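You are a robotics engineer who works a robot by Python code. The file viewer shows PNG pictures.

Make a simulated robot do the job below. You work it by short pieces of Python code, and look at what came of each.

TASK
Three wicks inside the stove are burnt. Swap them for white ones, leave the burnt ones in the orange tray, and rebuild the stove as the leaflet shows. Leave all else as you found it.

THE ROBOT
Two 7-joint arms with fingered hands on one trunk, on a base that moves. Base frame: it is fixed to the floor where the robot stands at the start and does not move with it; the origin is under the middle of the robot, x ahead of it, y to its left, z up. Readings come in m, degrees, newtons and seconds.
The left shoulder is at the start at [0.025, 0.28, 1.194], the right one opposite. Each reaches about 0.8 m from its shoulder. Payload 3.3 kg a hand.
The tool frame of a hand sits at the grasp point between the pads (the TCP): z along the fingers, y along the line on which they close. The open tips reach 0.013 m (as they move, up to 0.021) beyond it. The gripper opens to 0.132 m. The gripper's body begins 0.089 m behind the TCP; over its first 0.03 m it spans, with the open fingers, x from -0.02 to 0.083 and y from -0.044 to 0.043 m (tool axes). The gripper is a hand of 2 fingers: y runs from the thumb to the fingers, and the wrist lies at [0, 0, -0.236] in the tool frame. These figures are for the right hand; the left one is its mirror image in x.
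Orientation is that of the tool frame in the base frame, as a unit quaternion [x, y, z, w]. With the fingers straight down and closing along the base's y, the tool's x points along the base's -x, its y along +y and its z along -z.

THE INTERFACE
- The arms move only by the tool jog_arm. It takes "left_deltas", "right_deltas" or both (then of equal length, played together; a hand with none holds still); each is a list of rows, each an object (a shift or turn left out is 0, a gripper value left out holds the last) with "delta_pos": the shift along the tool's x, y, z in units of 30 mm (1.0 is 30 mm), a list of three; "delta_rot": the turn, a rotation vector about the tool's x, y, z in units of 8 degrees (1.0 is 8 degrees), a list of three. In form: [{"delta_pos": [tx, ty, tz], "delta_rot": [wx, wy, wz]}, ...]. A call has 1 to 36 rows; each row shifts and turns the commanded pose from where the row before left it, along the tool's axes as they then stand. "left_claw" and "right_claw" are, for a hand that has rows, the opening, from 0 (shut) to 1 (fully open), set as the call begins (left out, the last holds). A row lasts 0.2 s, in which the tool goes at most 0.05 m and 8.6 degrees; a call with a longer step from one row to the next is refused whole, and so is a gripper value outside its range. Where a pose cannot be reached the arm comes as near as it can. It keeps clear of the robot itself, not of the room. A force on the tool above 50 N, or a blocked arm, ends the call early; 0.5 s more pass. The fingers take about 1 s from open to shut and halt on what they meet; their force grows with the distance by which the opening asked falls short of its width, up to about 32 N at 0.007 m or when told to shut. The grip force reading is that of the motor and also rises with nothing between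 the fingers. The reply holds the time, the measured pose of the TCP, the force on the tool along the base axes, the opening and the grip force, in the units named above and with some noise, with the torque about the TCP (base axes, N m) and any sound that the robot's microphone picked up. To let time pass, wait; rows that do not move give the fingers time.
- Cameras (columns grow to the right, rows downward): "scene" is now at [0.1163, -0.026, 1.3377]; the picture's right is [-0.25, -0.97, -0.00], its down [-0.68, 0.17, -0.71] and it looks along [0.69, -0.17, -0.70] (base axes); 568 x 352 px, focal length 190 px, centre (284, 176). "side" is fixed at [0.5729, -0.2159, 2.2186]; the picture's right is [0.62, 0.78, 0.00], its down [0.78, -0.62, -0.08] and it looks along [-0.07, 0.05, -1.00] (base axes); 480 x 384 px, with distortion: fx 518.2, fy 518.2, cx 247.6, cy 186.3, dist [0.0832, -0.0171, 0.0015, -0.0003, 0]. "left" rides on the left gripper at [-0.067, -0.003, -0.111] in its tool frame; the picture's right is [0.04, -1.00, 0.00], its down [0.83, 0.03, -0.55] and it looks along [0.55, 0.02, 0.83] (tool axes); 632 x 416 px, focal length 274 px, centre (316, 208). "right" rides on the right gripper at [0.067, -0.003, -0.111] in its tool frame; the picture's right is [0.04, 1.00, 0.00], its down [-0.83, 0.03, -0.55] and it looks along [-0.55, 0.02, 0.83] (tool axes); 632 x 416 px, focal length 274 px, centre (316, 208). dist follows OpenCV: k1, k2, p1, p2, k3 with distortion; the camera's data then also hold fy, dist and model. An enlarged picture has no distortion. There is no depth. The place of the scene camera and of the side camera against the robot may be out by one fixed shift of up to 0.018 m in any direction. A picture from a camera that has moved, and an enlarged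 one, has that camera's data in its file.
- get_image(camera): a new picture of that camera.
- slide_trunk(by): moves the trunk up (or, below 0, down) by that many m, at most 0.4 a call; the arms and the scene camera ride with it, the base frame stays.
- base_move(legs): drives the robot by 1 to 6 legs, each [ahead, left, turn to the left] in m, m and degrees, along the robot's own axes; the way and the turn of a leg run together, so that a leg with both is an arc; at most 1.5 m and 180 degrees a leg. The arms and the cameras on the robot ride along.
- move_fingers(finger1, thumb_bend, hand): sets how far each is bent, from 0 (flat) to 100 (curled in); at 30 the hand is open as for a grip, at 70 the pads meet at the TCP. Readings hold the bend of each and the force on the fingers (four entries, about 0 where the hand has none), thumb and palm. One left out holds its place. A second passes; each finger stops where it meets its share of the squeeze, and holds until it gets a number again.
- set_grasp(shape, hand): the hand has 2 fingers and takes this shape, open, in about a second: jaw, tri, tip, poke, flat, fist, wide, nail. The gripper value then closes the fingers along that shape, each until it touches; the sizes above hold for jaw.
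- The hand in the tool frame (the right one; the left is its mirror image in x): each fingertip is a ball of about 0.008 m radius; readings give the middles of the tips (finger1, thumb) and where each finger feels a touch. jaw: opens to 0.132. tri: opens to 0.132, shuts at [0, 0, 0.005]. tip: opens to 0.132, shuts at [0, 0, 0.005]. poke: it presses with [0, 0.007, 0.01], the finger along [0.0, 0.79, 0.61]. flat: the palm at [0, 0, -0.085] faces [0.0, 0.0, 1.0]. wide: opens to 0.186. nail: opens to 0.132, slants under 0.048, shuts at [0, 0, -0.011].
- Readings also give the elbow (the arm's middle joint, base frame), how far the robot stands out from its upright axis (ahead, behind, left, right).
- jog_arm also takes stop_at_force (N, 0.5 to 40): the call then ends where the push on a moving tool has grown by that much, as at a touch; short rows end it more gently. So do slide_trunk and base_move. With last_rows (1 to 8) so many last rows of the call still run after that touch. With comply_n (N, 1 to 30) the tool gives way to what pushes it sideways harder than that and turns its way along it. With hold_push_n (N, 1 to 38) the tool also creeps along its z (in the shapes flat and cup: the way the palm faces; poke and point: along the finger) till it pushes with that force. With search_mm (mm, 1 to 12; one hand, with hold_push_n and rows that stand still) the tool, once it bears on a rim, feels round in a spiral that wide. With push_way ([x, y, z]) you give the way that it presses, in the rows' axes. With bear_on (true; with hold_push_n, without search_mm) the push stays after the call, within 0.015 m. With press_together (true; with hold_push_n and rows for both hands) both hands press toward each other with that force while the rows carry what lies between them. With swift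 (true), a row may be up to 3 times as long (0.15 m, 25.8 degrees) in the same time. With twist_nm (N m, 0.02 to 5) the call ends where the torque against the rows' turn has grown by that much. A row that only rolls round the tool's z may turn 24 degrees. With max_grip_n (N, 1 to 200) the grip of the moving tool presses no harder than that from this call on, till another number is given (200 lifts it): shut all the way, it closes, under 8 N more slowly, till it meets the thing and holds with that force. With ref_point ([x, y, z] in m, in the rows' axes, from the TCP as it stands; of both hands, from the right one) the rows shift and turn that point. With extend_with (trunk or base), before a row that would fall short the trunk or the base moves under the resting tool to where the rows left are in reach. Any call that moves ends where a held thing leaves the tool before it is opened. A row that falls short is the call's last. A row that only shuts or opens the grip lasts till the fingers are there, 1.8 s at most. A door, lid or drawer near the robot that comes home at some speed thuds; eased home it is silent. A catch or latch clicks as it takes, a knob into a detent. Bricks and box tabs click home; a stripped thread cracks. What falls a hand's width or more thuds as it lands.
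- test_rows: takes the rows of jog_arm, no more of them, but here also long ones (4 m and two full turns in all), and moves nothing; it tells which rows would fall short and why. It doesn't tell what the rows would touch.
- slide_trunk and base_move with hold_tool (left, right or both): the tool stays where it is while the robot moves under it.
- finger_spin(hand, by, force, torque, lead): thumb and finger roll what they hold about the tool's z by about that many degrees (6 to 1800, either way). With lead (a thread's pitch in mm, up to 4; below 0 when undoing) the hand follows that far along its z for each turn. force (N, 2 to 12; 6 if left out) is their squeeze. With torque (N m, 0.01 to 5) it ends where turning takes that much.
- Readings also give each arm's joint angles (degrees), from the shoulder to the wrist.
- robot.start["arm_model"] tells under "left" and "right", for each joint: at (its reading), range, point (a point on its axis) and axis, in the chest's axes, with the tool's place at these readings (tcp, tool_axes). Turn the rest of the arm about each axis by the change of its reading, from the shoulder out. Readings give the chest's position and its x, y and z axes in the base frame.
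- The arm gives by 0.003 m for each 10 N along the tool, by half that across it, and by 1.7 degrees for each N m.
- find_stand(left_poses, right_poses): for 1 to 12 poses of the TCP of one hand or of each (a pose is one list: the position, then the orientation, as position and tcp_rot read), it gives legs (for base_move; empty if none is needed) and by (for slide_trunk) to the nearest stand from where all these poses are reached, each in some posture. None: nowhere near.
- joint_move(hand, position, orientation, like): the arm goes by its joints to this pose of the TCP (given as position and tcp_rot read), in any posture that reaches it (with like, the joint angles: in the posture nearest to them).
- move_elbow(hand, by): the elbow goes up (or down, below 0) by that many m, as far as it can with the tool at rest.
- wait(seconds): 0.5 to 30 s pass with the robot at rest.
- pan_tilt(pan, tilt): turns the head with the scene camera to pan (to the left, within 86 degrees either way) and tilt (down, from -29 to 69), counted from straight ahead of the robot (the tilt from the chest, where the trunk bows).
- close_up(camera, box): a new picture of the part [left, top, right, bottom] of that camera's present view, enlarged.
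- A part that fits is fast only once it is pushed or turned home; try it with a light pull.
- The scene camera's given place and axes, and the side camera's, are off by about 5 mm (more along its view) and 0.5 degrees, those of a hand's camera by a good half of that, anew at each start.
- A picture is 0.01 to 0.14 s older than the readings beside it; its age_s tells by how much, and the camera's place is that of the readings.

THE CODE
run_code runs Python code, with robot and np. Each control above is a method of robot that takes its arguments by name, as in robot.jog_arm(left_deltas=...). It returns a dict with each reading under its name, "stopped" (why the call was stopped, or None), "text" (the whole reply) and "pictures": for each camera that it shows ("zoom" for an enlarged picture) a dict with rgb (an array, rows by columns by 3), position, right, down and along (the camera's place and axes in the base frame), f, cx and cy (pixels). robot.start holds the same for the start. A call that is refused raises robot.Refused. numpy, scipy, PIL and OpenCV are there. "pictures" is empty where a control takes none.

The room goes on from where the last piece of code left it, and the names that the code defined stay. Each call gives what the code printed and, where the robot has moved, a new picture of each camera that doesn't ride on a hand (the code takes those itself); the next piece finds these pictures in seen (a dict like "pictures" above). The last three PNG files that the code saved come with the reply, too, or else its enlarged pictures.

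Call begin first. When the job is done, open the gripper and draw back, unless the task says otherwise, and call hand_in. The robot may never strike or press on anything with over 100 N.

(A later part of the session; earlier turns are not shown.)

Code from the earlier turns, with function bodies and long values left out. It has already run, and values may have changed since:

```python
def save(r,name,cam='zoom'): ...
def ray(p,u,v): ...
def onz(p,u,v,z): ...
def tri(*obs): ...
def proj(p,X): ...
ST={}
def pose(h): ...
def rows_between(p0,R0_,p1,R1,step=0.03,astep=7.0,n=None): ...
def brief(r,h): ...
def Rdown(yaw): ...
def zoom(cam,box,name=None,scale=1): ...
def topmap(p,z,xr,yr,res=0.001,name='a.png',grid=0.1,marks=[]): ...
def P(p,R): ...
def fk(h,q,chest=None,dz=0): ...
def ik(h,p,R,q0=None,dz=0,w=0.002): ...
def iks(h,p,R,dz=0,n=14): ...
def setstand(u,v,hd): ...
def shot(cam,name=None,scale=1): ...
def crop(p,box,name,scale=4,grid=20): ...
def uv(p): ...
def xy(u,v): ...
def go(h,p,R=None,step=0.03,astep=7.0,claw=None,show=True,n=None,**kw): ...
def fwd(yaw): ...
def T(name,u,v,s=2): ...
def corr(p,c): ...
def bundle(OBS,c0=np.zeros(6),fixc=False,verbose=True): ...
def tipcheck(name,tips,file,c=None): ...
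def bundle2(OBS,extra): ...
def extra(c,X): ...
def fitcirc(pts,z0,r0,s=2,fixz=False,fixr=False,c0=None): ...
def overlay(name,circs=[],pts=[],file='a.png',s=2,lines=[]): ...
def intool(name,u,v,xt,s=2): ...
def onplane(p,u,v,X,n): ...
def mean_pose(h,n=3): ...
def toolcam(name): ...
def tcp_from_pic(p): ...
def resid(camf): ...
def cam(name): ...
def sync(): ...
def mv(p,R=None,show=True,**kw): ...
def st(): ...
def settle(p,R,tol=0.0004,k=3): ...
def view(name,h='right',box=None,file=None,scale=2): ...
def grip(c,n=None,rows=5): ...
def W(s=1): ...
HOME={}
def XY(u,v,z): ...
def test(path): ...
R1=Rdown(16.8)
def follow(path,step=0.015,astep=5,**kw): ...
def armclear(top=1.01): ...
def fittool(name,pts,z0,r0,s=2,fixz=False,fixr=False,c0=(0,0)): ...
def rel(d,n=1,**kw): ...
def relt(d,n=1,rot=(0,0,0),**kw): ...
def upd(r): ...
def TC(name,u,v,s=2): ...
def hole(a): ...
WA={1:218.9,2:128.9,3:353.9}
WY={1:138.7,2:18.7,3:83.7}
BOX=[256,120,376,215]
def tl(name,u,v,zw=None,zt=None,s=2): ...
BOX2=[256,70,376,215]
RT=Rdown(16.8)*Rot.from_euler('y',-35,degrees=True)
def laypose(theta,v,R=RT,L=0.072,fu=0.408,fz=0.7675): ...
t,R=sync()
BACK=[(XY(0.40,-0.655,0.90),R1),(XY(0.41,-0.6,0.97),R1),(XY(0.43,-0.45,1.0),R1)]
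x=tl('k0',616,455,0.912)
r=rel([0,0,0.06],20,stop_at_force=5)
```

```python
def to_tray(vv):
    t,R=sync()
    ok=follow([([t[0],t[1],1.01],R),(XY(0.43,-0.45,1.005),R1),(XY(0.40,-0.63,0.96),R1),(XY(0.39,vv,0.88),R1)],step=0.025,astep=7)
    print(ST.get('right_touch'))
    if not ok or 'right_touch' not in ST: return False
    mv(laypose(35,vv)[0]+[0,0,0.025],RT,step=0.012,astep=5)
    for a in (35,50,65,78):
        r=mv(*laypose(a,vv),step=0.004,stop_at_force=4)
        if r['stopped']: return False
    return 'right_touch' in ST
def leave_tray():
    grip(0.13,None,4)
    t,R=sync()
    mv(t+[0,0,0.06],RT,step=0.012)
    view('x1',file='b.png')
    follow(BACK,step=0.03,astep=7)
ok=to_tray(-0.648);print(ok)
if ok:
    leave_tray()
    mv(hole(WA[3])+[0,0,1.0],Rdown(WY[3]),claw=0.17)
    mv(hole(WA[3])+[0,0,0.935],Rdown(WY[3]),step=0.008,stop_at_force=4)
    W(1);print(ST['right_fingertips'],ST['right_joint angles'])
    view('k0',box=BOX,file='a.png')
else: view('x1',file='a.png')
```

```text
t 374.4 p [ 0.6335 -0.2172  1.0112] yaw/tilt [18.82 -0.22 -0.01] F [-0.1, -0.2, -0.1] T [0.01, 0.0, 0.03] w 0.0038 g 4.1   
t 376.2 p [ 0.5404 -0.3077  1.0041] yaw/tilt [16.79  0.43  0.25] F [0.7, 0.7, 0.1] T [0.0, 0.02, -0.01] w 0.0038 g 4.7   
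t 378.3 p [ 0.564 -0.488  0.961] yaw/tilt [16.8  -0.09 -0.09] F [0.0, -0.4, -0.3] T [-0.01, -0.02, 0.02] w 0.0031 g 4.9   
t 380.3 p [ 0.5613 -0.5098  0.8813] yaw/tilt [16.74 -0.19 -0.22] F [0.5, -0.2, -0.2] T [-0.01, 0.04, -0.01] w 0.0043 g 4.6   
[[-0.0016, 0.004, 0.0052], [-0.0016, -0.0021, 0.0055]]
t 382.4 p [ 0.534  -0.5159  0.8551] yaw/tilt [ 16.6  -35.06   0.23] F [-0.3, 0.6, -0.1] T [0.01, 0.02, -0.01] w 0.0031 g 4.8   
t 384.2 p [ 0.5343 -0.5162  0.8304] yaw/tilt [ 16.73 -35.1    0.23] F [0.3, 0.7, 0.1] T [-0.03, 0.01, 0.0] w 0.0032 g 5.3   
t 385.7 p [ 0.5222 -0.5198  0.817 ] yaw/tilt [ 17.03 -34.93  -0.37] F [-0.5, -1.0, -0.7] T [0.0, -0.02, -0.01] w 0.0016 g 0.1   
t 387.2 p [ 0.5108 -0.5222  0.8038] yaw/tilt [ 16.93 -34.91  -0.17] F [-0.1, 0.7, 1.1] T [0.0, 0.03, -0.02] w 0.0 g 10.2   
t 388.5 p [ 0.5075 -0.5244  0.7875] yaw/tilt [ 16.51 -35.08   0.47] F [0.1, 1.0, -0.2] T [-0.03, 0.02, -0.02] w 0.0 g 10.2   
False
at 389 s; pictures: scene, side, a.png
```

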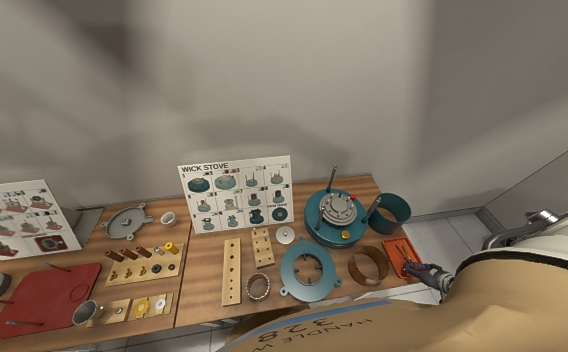

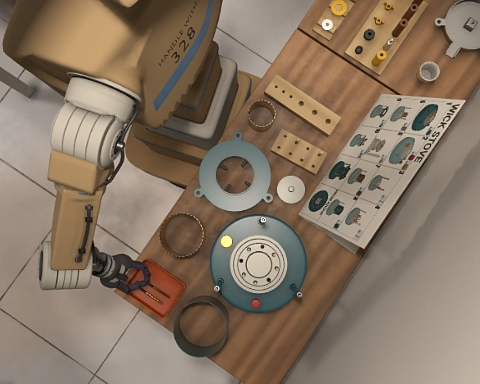

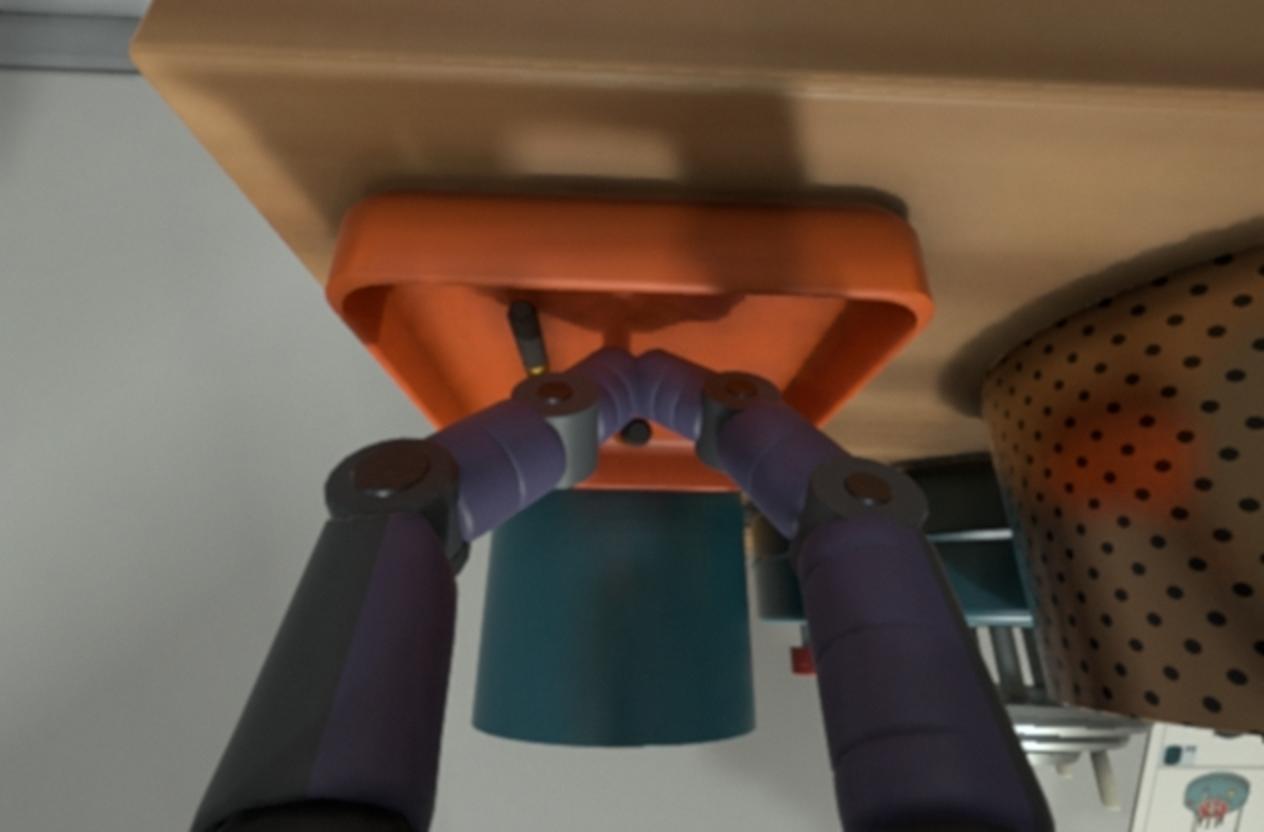

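```python
print('wick2 offset at grip',tl('k1',637,700,0.912),tl('k1',635,476,0.887))
grip(0.13,None,4)
t,R=sync()
mv(t+[0,0,0.06],RT,step=0.012)
view('x1',file='a.png')
```

```text
wick2 offset at grip [ 0.0003  0.001  -0.0028] [0.0003 0.001  0.0222]
t 390.1 p [ 0.5075 -0.5244  0.7875] yaw/tilt [ 16.54 -35.05   0.4 ] F [0.4, 0.1, -0.2] T [0.02, 0.0, 0.05] w 0.0157 g 0.1   
[[-0.0002, 0.0171, 0.0049], [0.0001, -0.0173, 0.0053]] [0.1, 0.0, 0.0, 0.1, 0.0, 0.1]
t 392.0 p [ 0.5053 -0.5247  0.8446] yaw/tilt [ 16.65 -34.72   0.09] F [-0.4, 0.9, -0.5] T [0.01, 0.0, -0.02] w 0.0157 g 0.1
at 392 s; pictures: scene, side, a.png
```

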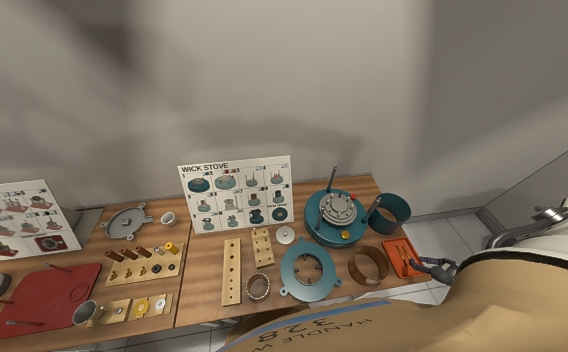

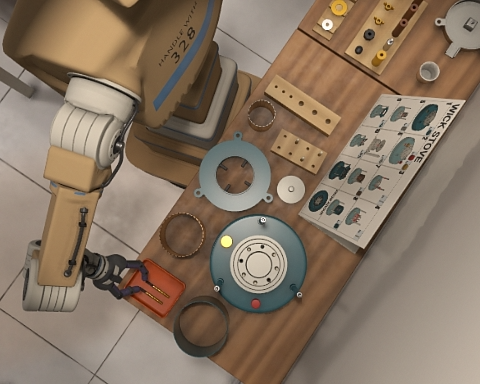

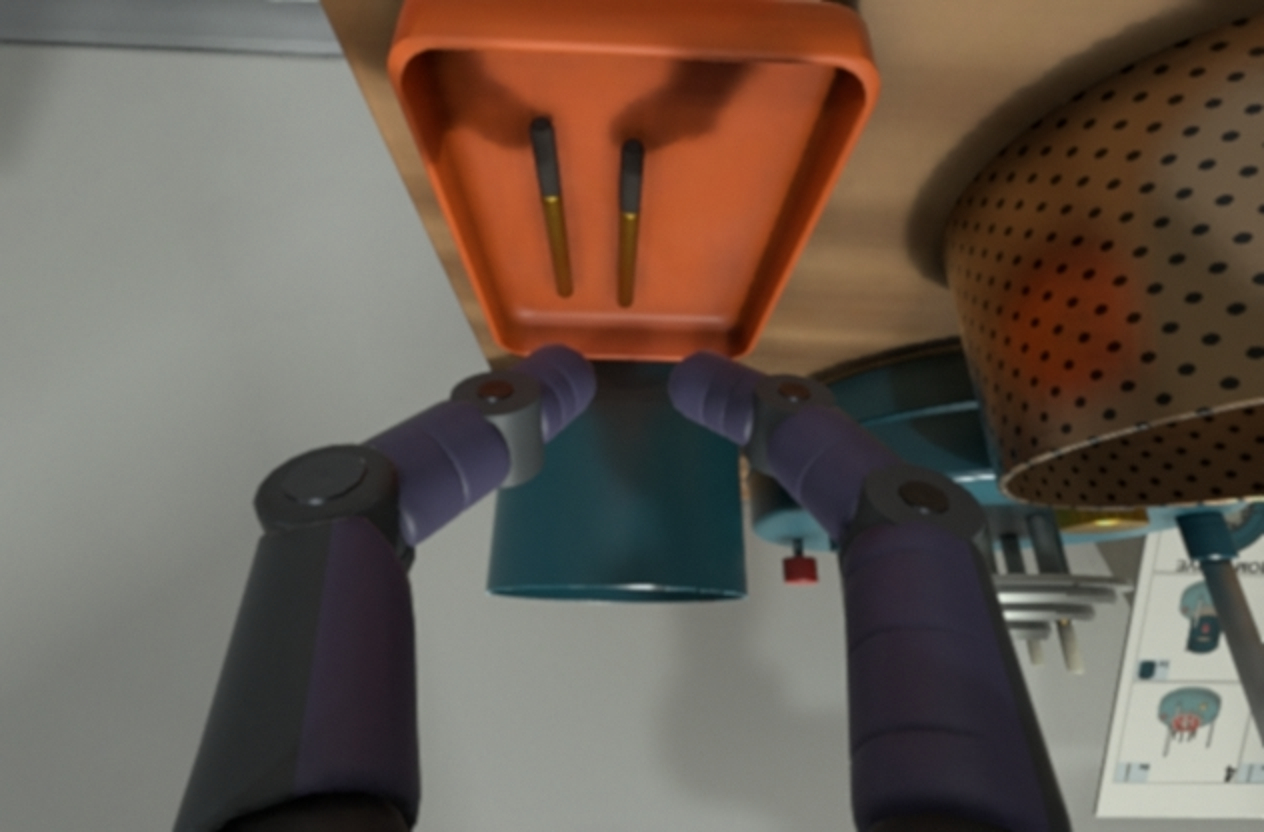

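```python
follow(BACK,step=0.03,astep=7)
mv(hole(WA[3])+[0,0,1.0],Rdown(WY[3]),claw=0.17)
mv(hole(WA[3])+[0,0,0.935],Rdown(WY[3]),step=0.008,stop_at_force=4)
W(1);print(ST['right_fingertips'],ST['right_joint angles'])
view('k0',box=BOX,file='a.png')
```

```text
t 393.5 p [ 0.573  -0.5131  0.9005] yaw/tilt [16.72 -0.24 -0.19] F [-0.4, 0.4, -0.5] T [0.02, 0.04, -0.01] w 0.0157 g 0.0   
t 394.5 p [ 0.5655 -0.4565  0.9705] yaw/tilt [16.8  -0.2   0.14] F [0.1, -0.1, -0.5] T [0.03, 0.01, 0.03] w 0.0157 g 0.0   
t 396.2 p [ 0.5399 -0.3076  0.999 ] yaw/tilt [16.78 -0.04  0.18] F [-0.3, 0.4, -0.4] T [-0.02, -0.01, -0.02] w 0.016 g 0.0   
t 398.6 p [ 0.7084 -0.2555  1.0003] yaw/tilt [83.91  0.36  0.33] F [0.7, 0.1, -1.2] T [-0.01, -0.04, -0.02] w 0.0213 g 0.0   
t 401.6 p [ 0.7095 -0.2556  0.9359] yaw/tilt [83.67  0.04 -0.27] F [-0.5, 0.0, -0.3] T [-0.01, 0.0, 0.02] w 0.0213 g 0.1   
t 402.6 p [ 0.7094 -0.2558  0.936 ] yaw/tilt [83.65  0.03 -0.3 ] F [0.2, 0.0, 0.4] T [-0.03, 0.02, -0.01] w 0.0213 g 0.0   
[[-0.0002, 0.02, 0.0048], [0.0, -0.0203, 0.0051]] [74.4, 48.8, -101.6, 67.7, -64.2, -1.3, -31.2]
at 403 s; pictures: scene, side, a.png
```

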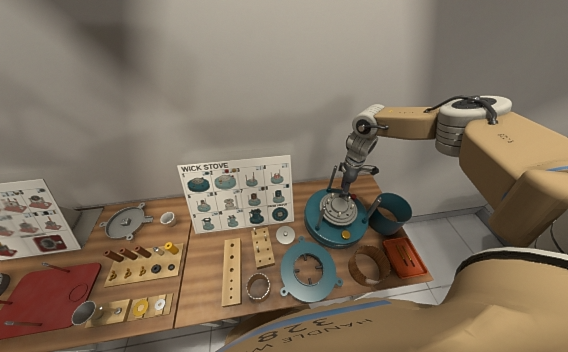

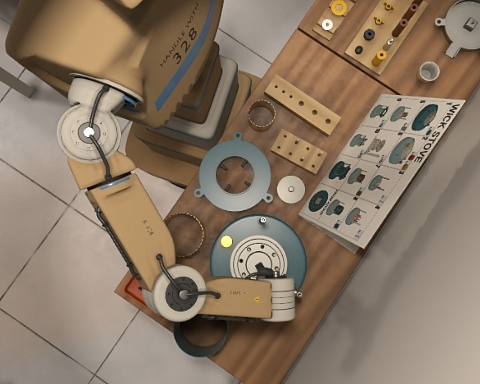

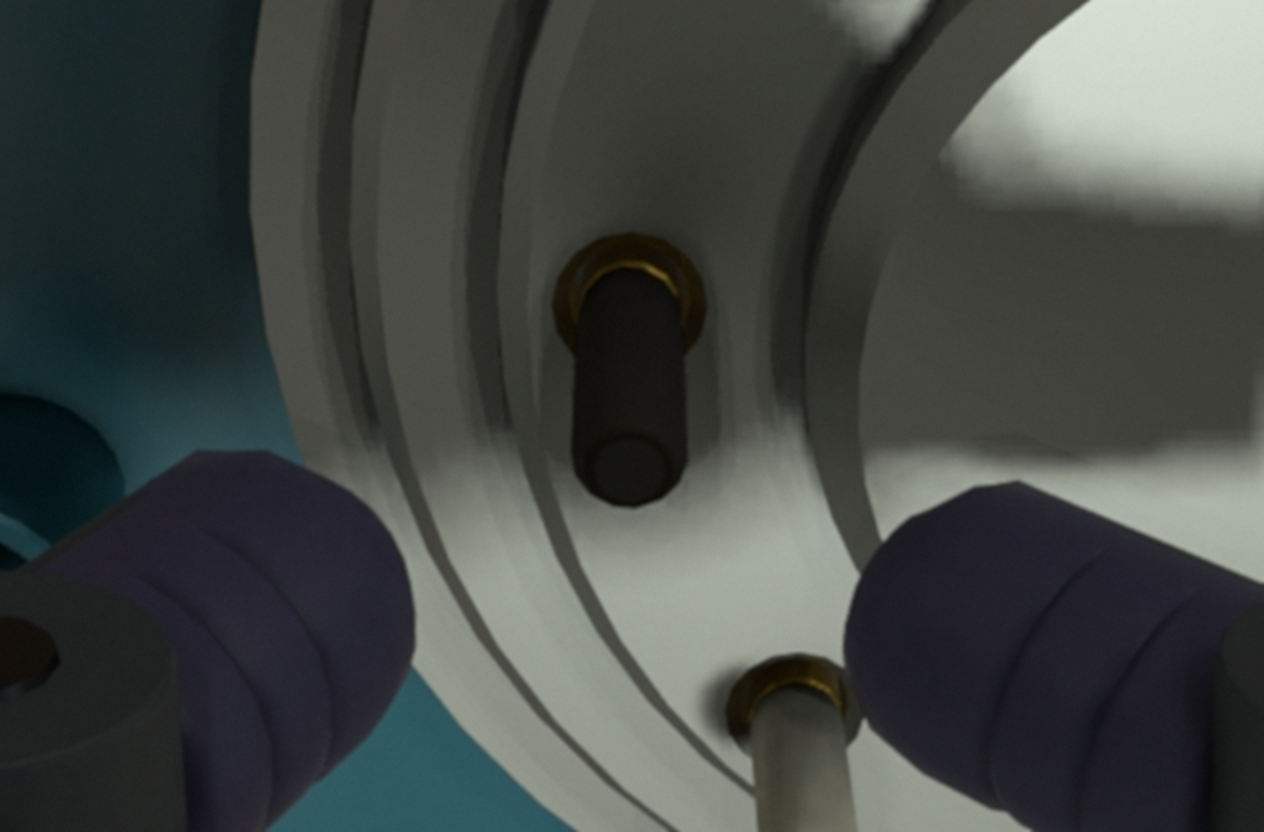

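```python
x=tl('k0',630,469,0.912);print(x,tl('k0',630,305,0.887))
relt([x[0]-0.0007,x[1]-0.001,0],1)
relt([0,0,x[2]+0.002],8,stop_at_force=2.5)
W(0.5)
view('k1',box=BOX,file='a.png')
def touchx(n=3):
    a=[]
    for i in range(n):
        r=upd(robot.wait(seconds=0.5))
        if 'right_touch' in r: a.append(r['right_touch'])
    if not a: print('no touch');return None
    a=np.array([x for x in a if len(x)==2]);print('touch mean',a.mean(0).ravel(),'x',a[:,:,0].ravel(),'w',r['right_gripper_width'],'g',r['right_grasp_force'])
    return a[:,:,0].mean()
r=grip(0,5,6)
touchx()
view('k2',box=BOX,file='b.png')
```

```text
[-0.0002  0.0008  0.024 ] [-0.0002  0.0008  0.049 ]
t 403.0 p [ 0.7098 -0.2551  0.9362] yaw/tilt [83.64  0.04 -0.3 ] F [-0.7, 0.5, -0.2] T [0.0, 0.02, 0.0] w 0.0213 g 0.1   
t 405.4 p [ 0.7089 -0.2544  0.9098] yaw/tilt [83.62  0.01 -0.23] F [-0.6, -0.2, 0.2] T [-0.03, 0.02, -0.04] w 0.0215 g 0.0 STOP stopped in row 8 (right hand): the force on the tool changed by as much as was asked; the commanded pose now lies on the row's line, as far along as the tool got  
t 405.9 p [ 0.7088 -0.2545  0.9098] yaw/tilt [83.61  0.01 -0.24] F [0.1, -0.2, -0.4] T [0.0, 0.02, -0.01] w 0.0215 g 0.0   
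t 408.0 p [ 0.709  -0.2546  0.9097] yaw/tilt [83.61  0.01 -0.26] F [0.8, 0.6, -0.1] T [0.0, -0.02, 0.01] w 0.0031 g 4.4   
[[0.0001, 0.0113, 0.0048], [-0.0001, -0.008, 0.0046]] [4.1, 0.1, 0.0, 0.0, 4.8, 0.0]
touch mean [ 0.0006  0.0052  0.0044  0.0011 -0.0019  0.0047] x [0.0004 0.0012 0.001  0.0017 0.0005 0.0004] w 0.0031 g 4.8
at 410 s; pictures: scene, side, a.png, b.png
```

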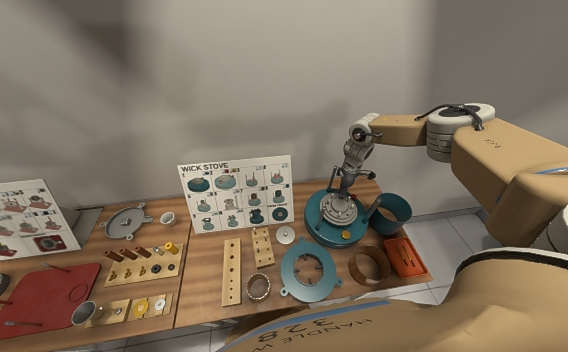

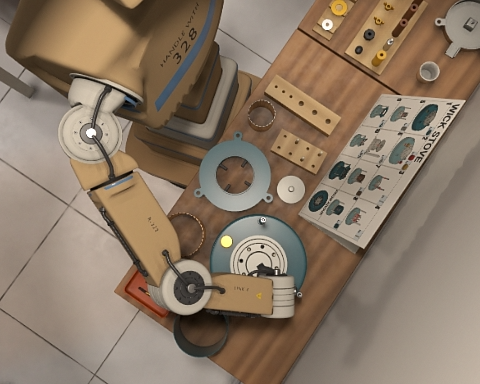

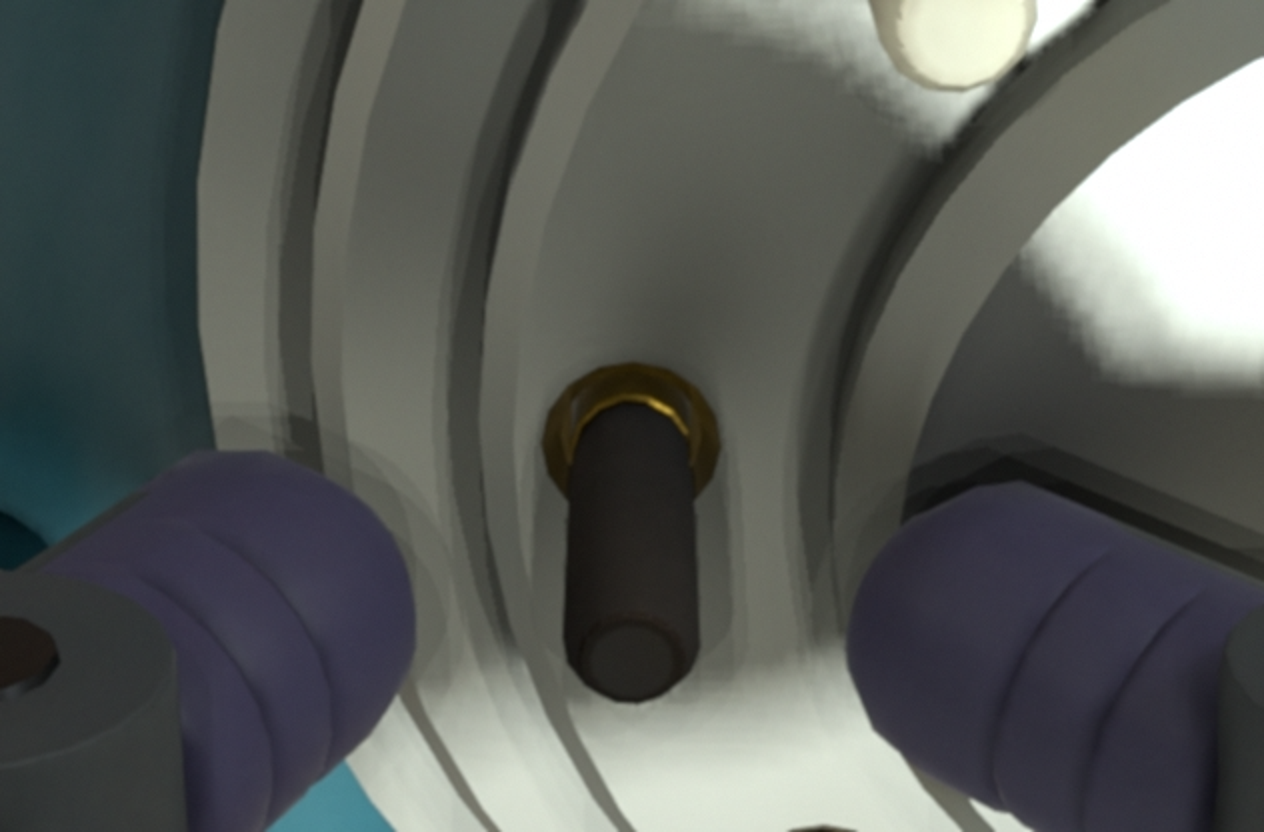

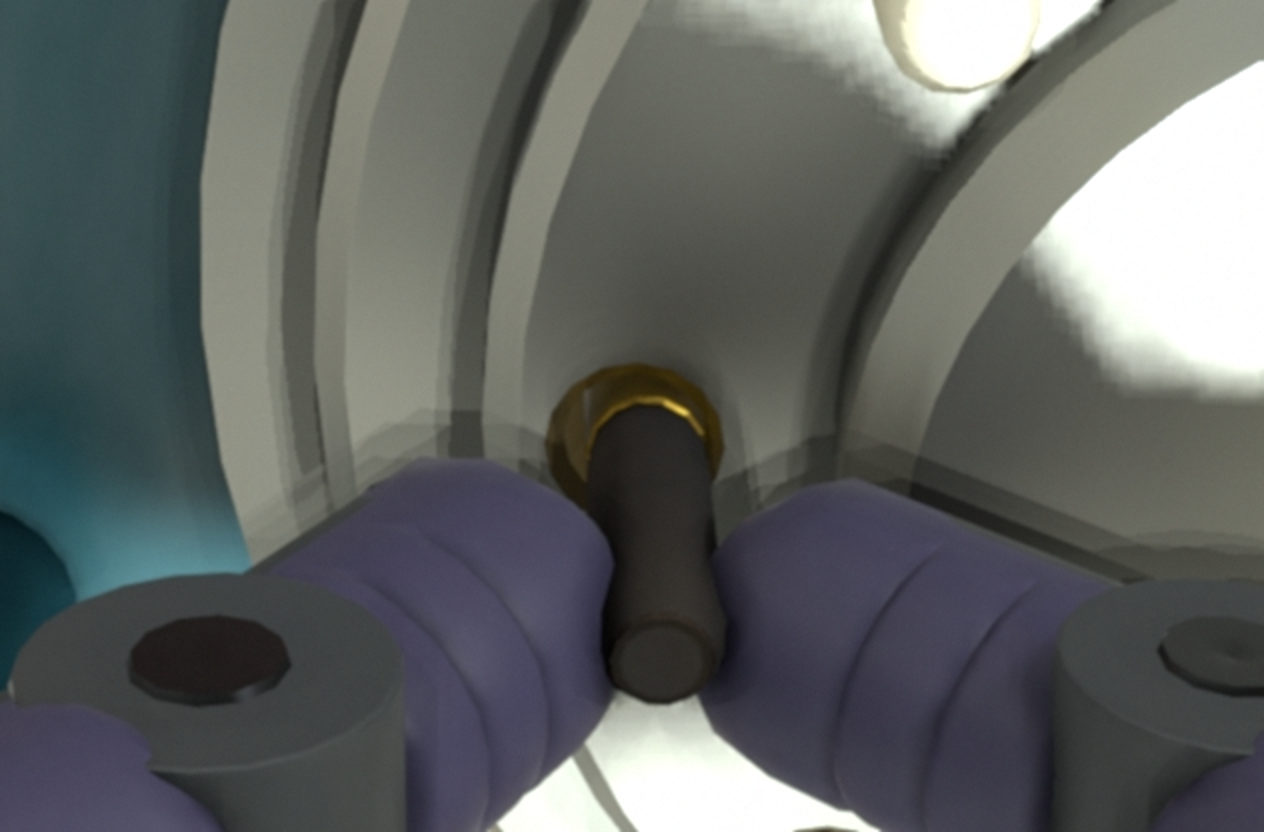

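```python
print(tl('k1',631,662,0.912))
grip(0.12,None,3)
relt([0.0009,0.0003,-0.0003],2);W(0.5)
view('k1',box=BOX,file='a.png')
r=grip(0,5,4)
touchx()
```

```text
[ 0.0021  0.0006 -0.0022]
t 410.9 p [ 0.7088 -0.2545  0.9097] yaw/tilt [83.61  0.01 -0.25] F [-0.1, -0.2, 0.3] T [-0.02, 0.01, 0.01] w 0.0156 g 0.0   
[[0.0005, 0.0163, 0.0053], [0.0004, -0.0167, 0.0051]] [0.1, 0.0, 0.1, 0.0, 0.0, 0.0]
t 411.6 p [ 0.7083 -0.2565  0.91  ] yaw/tilt [83.74  0.13 -0.32] F [0.5, -0.5, 0.4] T [-0.01, -0.04, 0.0] w 0.0156 g 0.1   
t 412.1 p [ 0.7083 -0.2564  0.9099] yaw/tilt [83.76  0.12 -0.3 ] F [0.3, 0.0, 0.3] T [-0.02, 0.04, -0.01] w 0.0156 g 0.1   
t 413.7 p [ 0.7082 -0.2564  0.9099] yaw/tilt [83.77  0.12 -0.3 ] F [-0.9, 1.1, -0.2] T [0.03, -0.03, 0.01] w 0.0056 g 4.9   
[[-0.0011, 0.011, 0.005], [-0.0007, -0.0091, 0.0042]] [3.9, 0.0, 0.1, 0.0, 3.8, 0.0]
touch mean [-0.      0.0048  0.0038  0.0003 -0.0023  0.0042] x [-0.0002 -0.0001  0.0002  0.0005 -0.0001  0.0004] w 0.0056 g 4.7
at 415 s; pictures: scene, side, a.png
```

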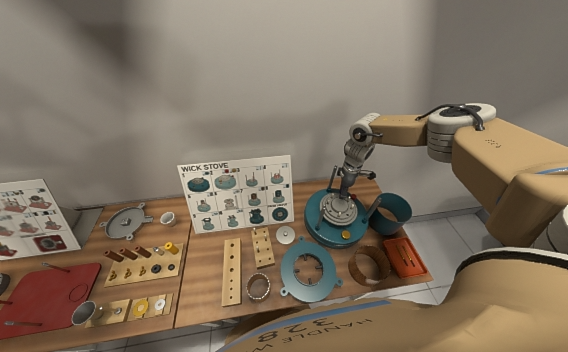

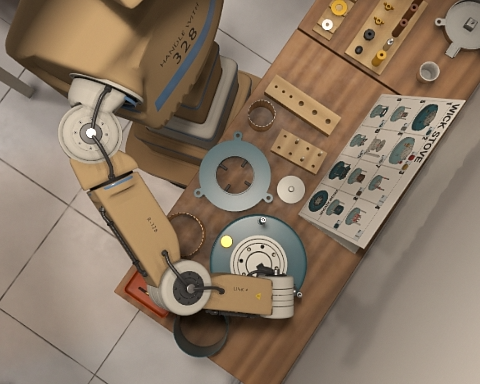

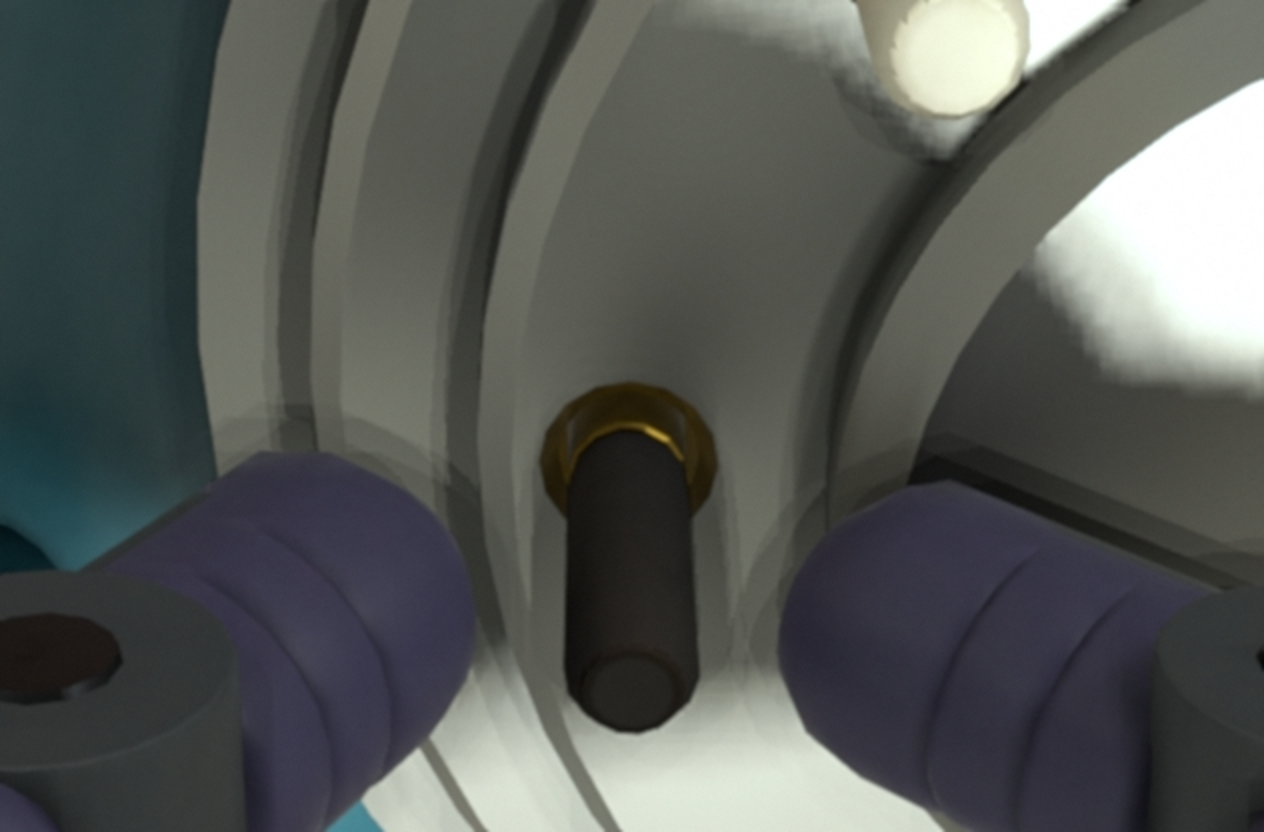

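```python
print(tl('k1',630,693,0.912))
HOME['w3']=sync()
r=rel([0,0,0.06],15,stop_at_force=5)
if not r['stopped']: rel([0,0,0.03],4)
print(ST.get('right_touch'))
view('k5',box=BOX2,file='c.png')
ok=to_tray(-0.626);print(ok,ST.get('right_touch'))
view('x1',file='a.png')
```

```text
[ 0.0003  0.0007 -0.0021]
t 418.6 p [ 0.709  -0.2564  0.9696] yaw/tilt [83.65  0.12 -0.39] F [0.0, 0.0, 0.2] T [-0.01, 0.01, 0.05] w 0.0056 g 4.9   
t 419.9 p [ 0.7081 -0.2546  0.9998] yaw/tilt [83.67  0.11 -0.22] F [-1.0, 0.8, 0.6] T [0.0, -0.01, 0.03] w 0.0056 g 5.3   
[[0.0002, 0.0053, 0.0046], [0.0, -0.0013, 0.0032]]
t 420.5 p [ 0.7082 -0.2552  1.0094] yaw/tilt [83.57  0.11 -0.22] F [0.0, 0.4, -0.5] T [-0.01, -0.02, -0.04] w 0.0056 g 4.8   
t 423.0 p [ 0.5413 -0.308   1.0063] yaw/tilt [16.45  0.11  0.26] F [0.6, 0.0, -0.6] T [-0.01, 0.0, -0.01] w 0.0056 g 5.1   
t 425.2 p [ 0.5661 -0.4871  0.9591] yaw/tilt [17.1  -0.14  0.27] F [0.5, 0.0, -0.6] T [0.01, -0.03, 0.0] w 0.0056 g 5.1   
t 426.5 p [ 0.5515 -0.4893  0.879 ] yaw/tilt [16.86  0.13 -0.06] F [-1.1, 0.0, -0.3] T [0.01, 0.01, 0.03] w 0.0056 g 5.2   
[[-0.0003, 0.0045, 0.0039], [0.0, -0.0019, 0.0047]]
t 428.6 p [ 0.5294 -0.4959  0.8572] yaw/tilt [ 16.82 -35.02  -0.16] F [0.0, 0.4, -0.8] T [0.0, -0.03, 0.02] w 0.0056 g 4.8   
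t 430.4 p [ 0.5296 -0.4948  0.8304] yaw/tilt [ 16.88 -35.05  -0.2 ] F [-0.6, 0.0, -0.1] T [-0.02, 0.01, 0.01] w 0.0055 g 4.8   
t 431.8 p [ 0.5146 -0.498   0.8172] yaw/tilt [ 16.87 -35.12  -0.29] F [1.0, 0.7, 0.4] T [-0.03, 0.04, -0.01] w 0.0055 g 5.4   
t 433.2 p [ 0.5051 -0.5025  0.8025] yaw/tilt [ 16.63 -34.98   0.4 ] F [0.3, -0.6, -0.2] T [0.03, -0.01, 0.0] w 0.0054 g 4.9   
t 434.5 p [ 0.5009 -0.5038  0.786 ] yaw/tilt [ 16.84 -34.94   0.1 ] F [-0.2, 0.2, -0.3] T [-0.02, -0.01, 0.02] w 0.0054 g 4.2   
True [[-0.0011, 0.0042, 0.0048], [-0.0002, -0.002, 0.0041]]
at 435 s; pictures: scene, side, c.png, a.png
```

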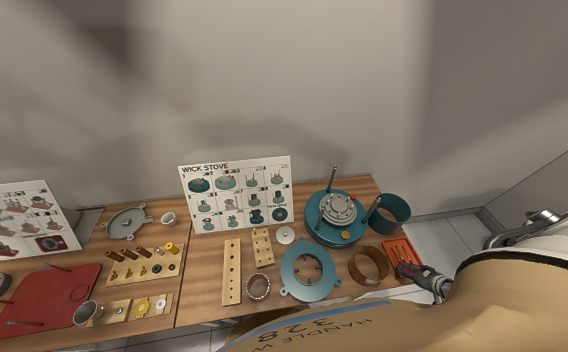

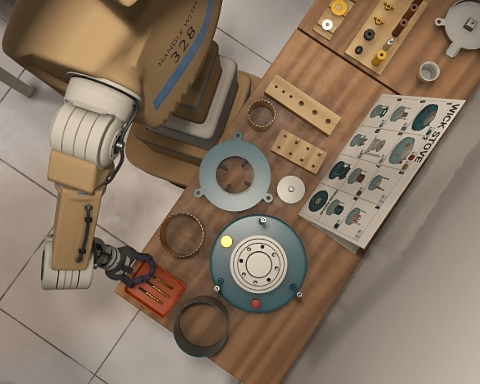

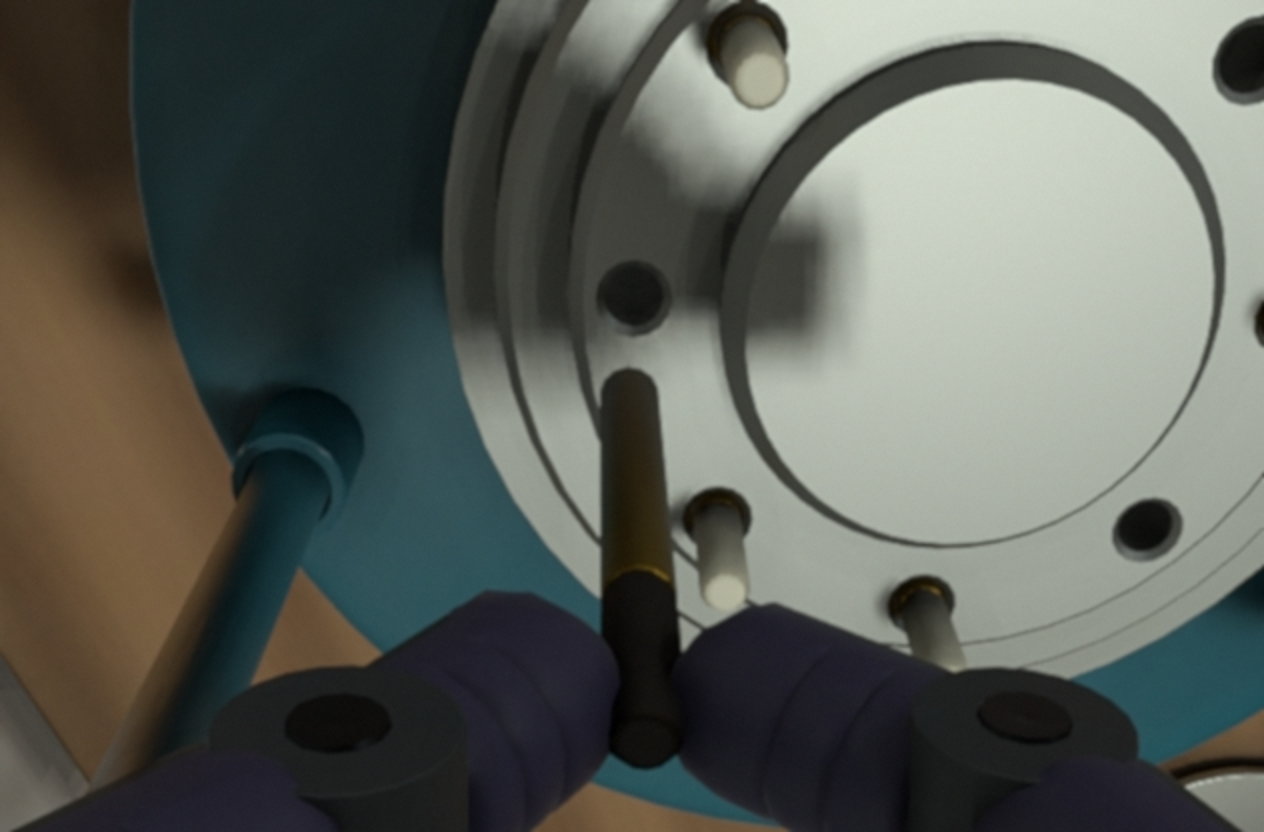

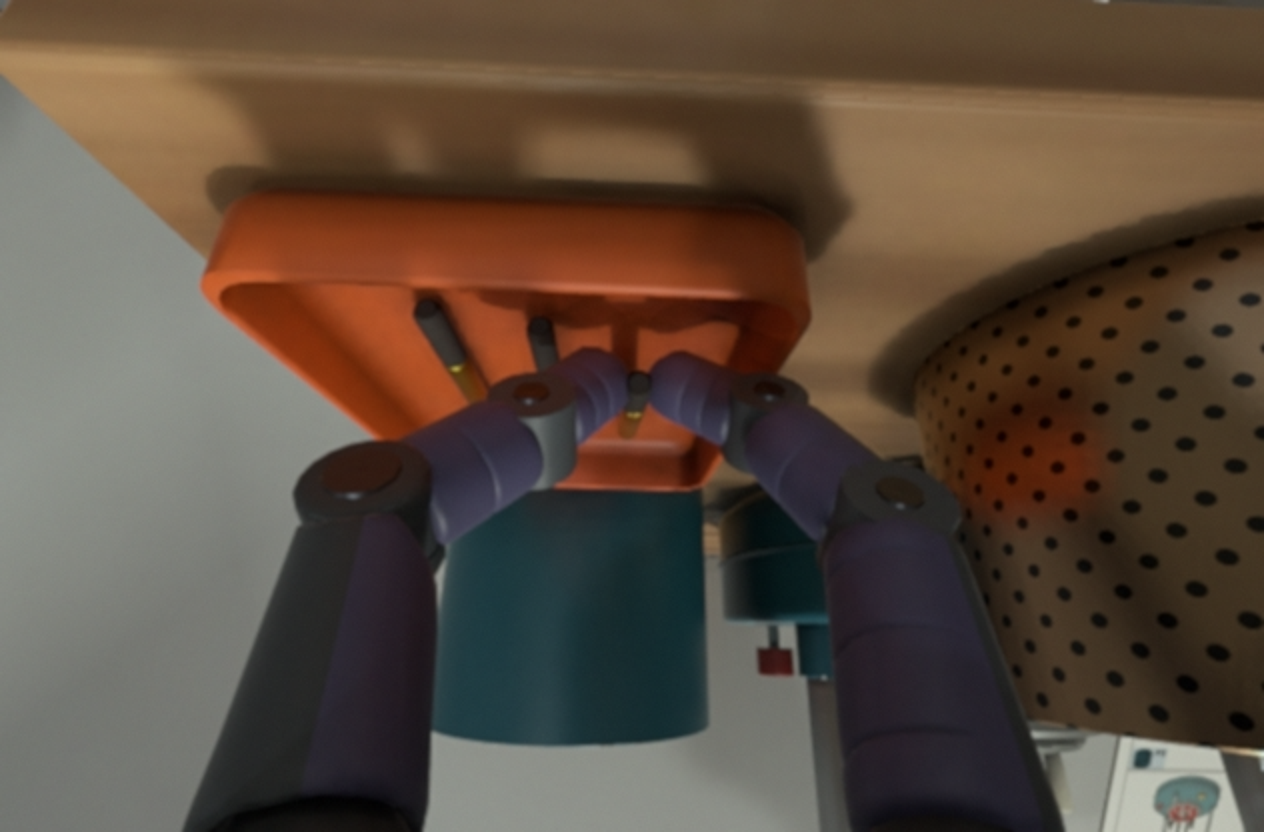

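```python
leave_tray()
mv(XY(0.44,-0.36,1.05),R1)
mv(XY(0.47,-0.2,1.05),R1)
r=upd(robot.slide_trunk(by=-0.11));sync();st()
SP={'c1':np.array([0.5198,0.0204,0]),'b2':np.array([0.473,0.0411,0]),'d2':np.array([0.5396,0.0675,0])}
RB=Rdown(20)
mv(SP['c1']+[0,0,0.93],RB,claw=0.17)
mv(SP['c1']+[0,0,0.866],RB,step=0.012)
W(1);print(ST['right_joint angles']);armclear()
view('k0',box=BOX,file='a.png')
zoom('side',[115,250,195,326],'c.png',2)
```

```text
t 436.1 p [ 0.5007 -0.5039  0.7861] yaw/tilt [ 16.87 -34.9    0.04] F [0.1, 0.8, -0.7] T [0.02, -0.03, 0.05] w 0.0173 g 0.1   
[[0.0001, 0.0157, 0.0055], [-0.0001, -0.0163, 0.0041]] [0.1, 0.1, 0.1, 0.0, 0.0, 0.0]
t 437.6 p [ 0.5    -0.5034  0.8455] yaw/tilt [ 16.79 -34.77  -0.06] F [0.6, -0.3, -1.5] T [-0.04, 0.0, 0.0] w 0.0181 g 0.0   
t 439.0 p [ 0.5714 -0.5132  0.9019] yaw/tilt [17.   -0.32 -0.  ] F [0.2, 0.4, -0.5] T [0.01, -0.04, -0.01] w 0.0181 g 0.1   
t 440.0 p [ 0.5656 -0.4572  0.9695] yaw/tilt [16.32 -0.01 -0.3 ] F [-0.1, 0.4, -0.4] T [0.02, -0.02, -0.01] w 0.0181 g 0.1   
t 441.6 p [ 0.5407 -0.3057  0.9999] yaw/tilt [16.88  0.05  0.07] F [0.1, 0.2, -0.6] T [0.0, 0.0, -0.02] w 0.0182 g 0.1   
t 443.4 p [ 0.5242 -0.2175  1.0499] yaw/tilt [17.   -0.01  0.2 ] F [-0.2, -0.3, -1.3] T [-0.04, 0.03, 0.01] w 0.0182 g 0.0   
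t 445.5 p [ 0.5086 -0.0573  1.0507] yaw/tilt [16.96  0.08 -0.1 ] F [-0.7, 0.7, 0.4] T [-0.02, 0.0, 0.01] w 0.0182 g 0.0   
t 447.4 p [ 0.5087 -0.059   0.9409] yaw/tilt [16.96  0.   -0.07] F [0.2, 0.1, 0.7] T [0.0, -0.05, 0.0] w 0.0182 g 0.2   
t 448.6 p [0.5186 0.0204 0.9294] yaw/tilt [19.65  0.11 -0.17] F [0.9, -0.4, -1.1] T [-0.04, 0.0, 0.01] w 0.023 g 0.0   
t 450.2 p [0.5213 0.0218 0.8643] yaw/tilt [20.24  0.04  0.01] F [0.2, -0.4, 0.5] T [-0.02, -0.03, 0.01] w 0.023 g 0.0   
t 451.2 p [0.5212 0.0216 0.8644] yaw/tilt [20.25  0.01  0.04] F [0.4, 0.8, -0.3] T [0.07, 0.01, 0.01] w 0.023 g 0.0   
[88.4, 3.8, -117.2, 78.3, -62.6, 3.1, 88.4]
q [88.4, 3.8, -117.2, 78.3, -62.6, 3.1, 88.4] elbow [0.5363, -0.1627, 1.2641] axis distance to stove: forearm, wrist [np.float64(0.196), np.float64(0.183)]
at 451 s; pictures: scene, side, b.png, a.png, c.png
```

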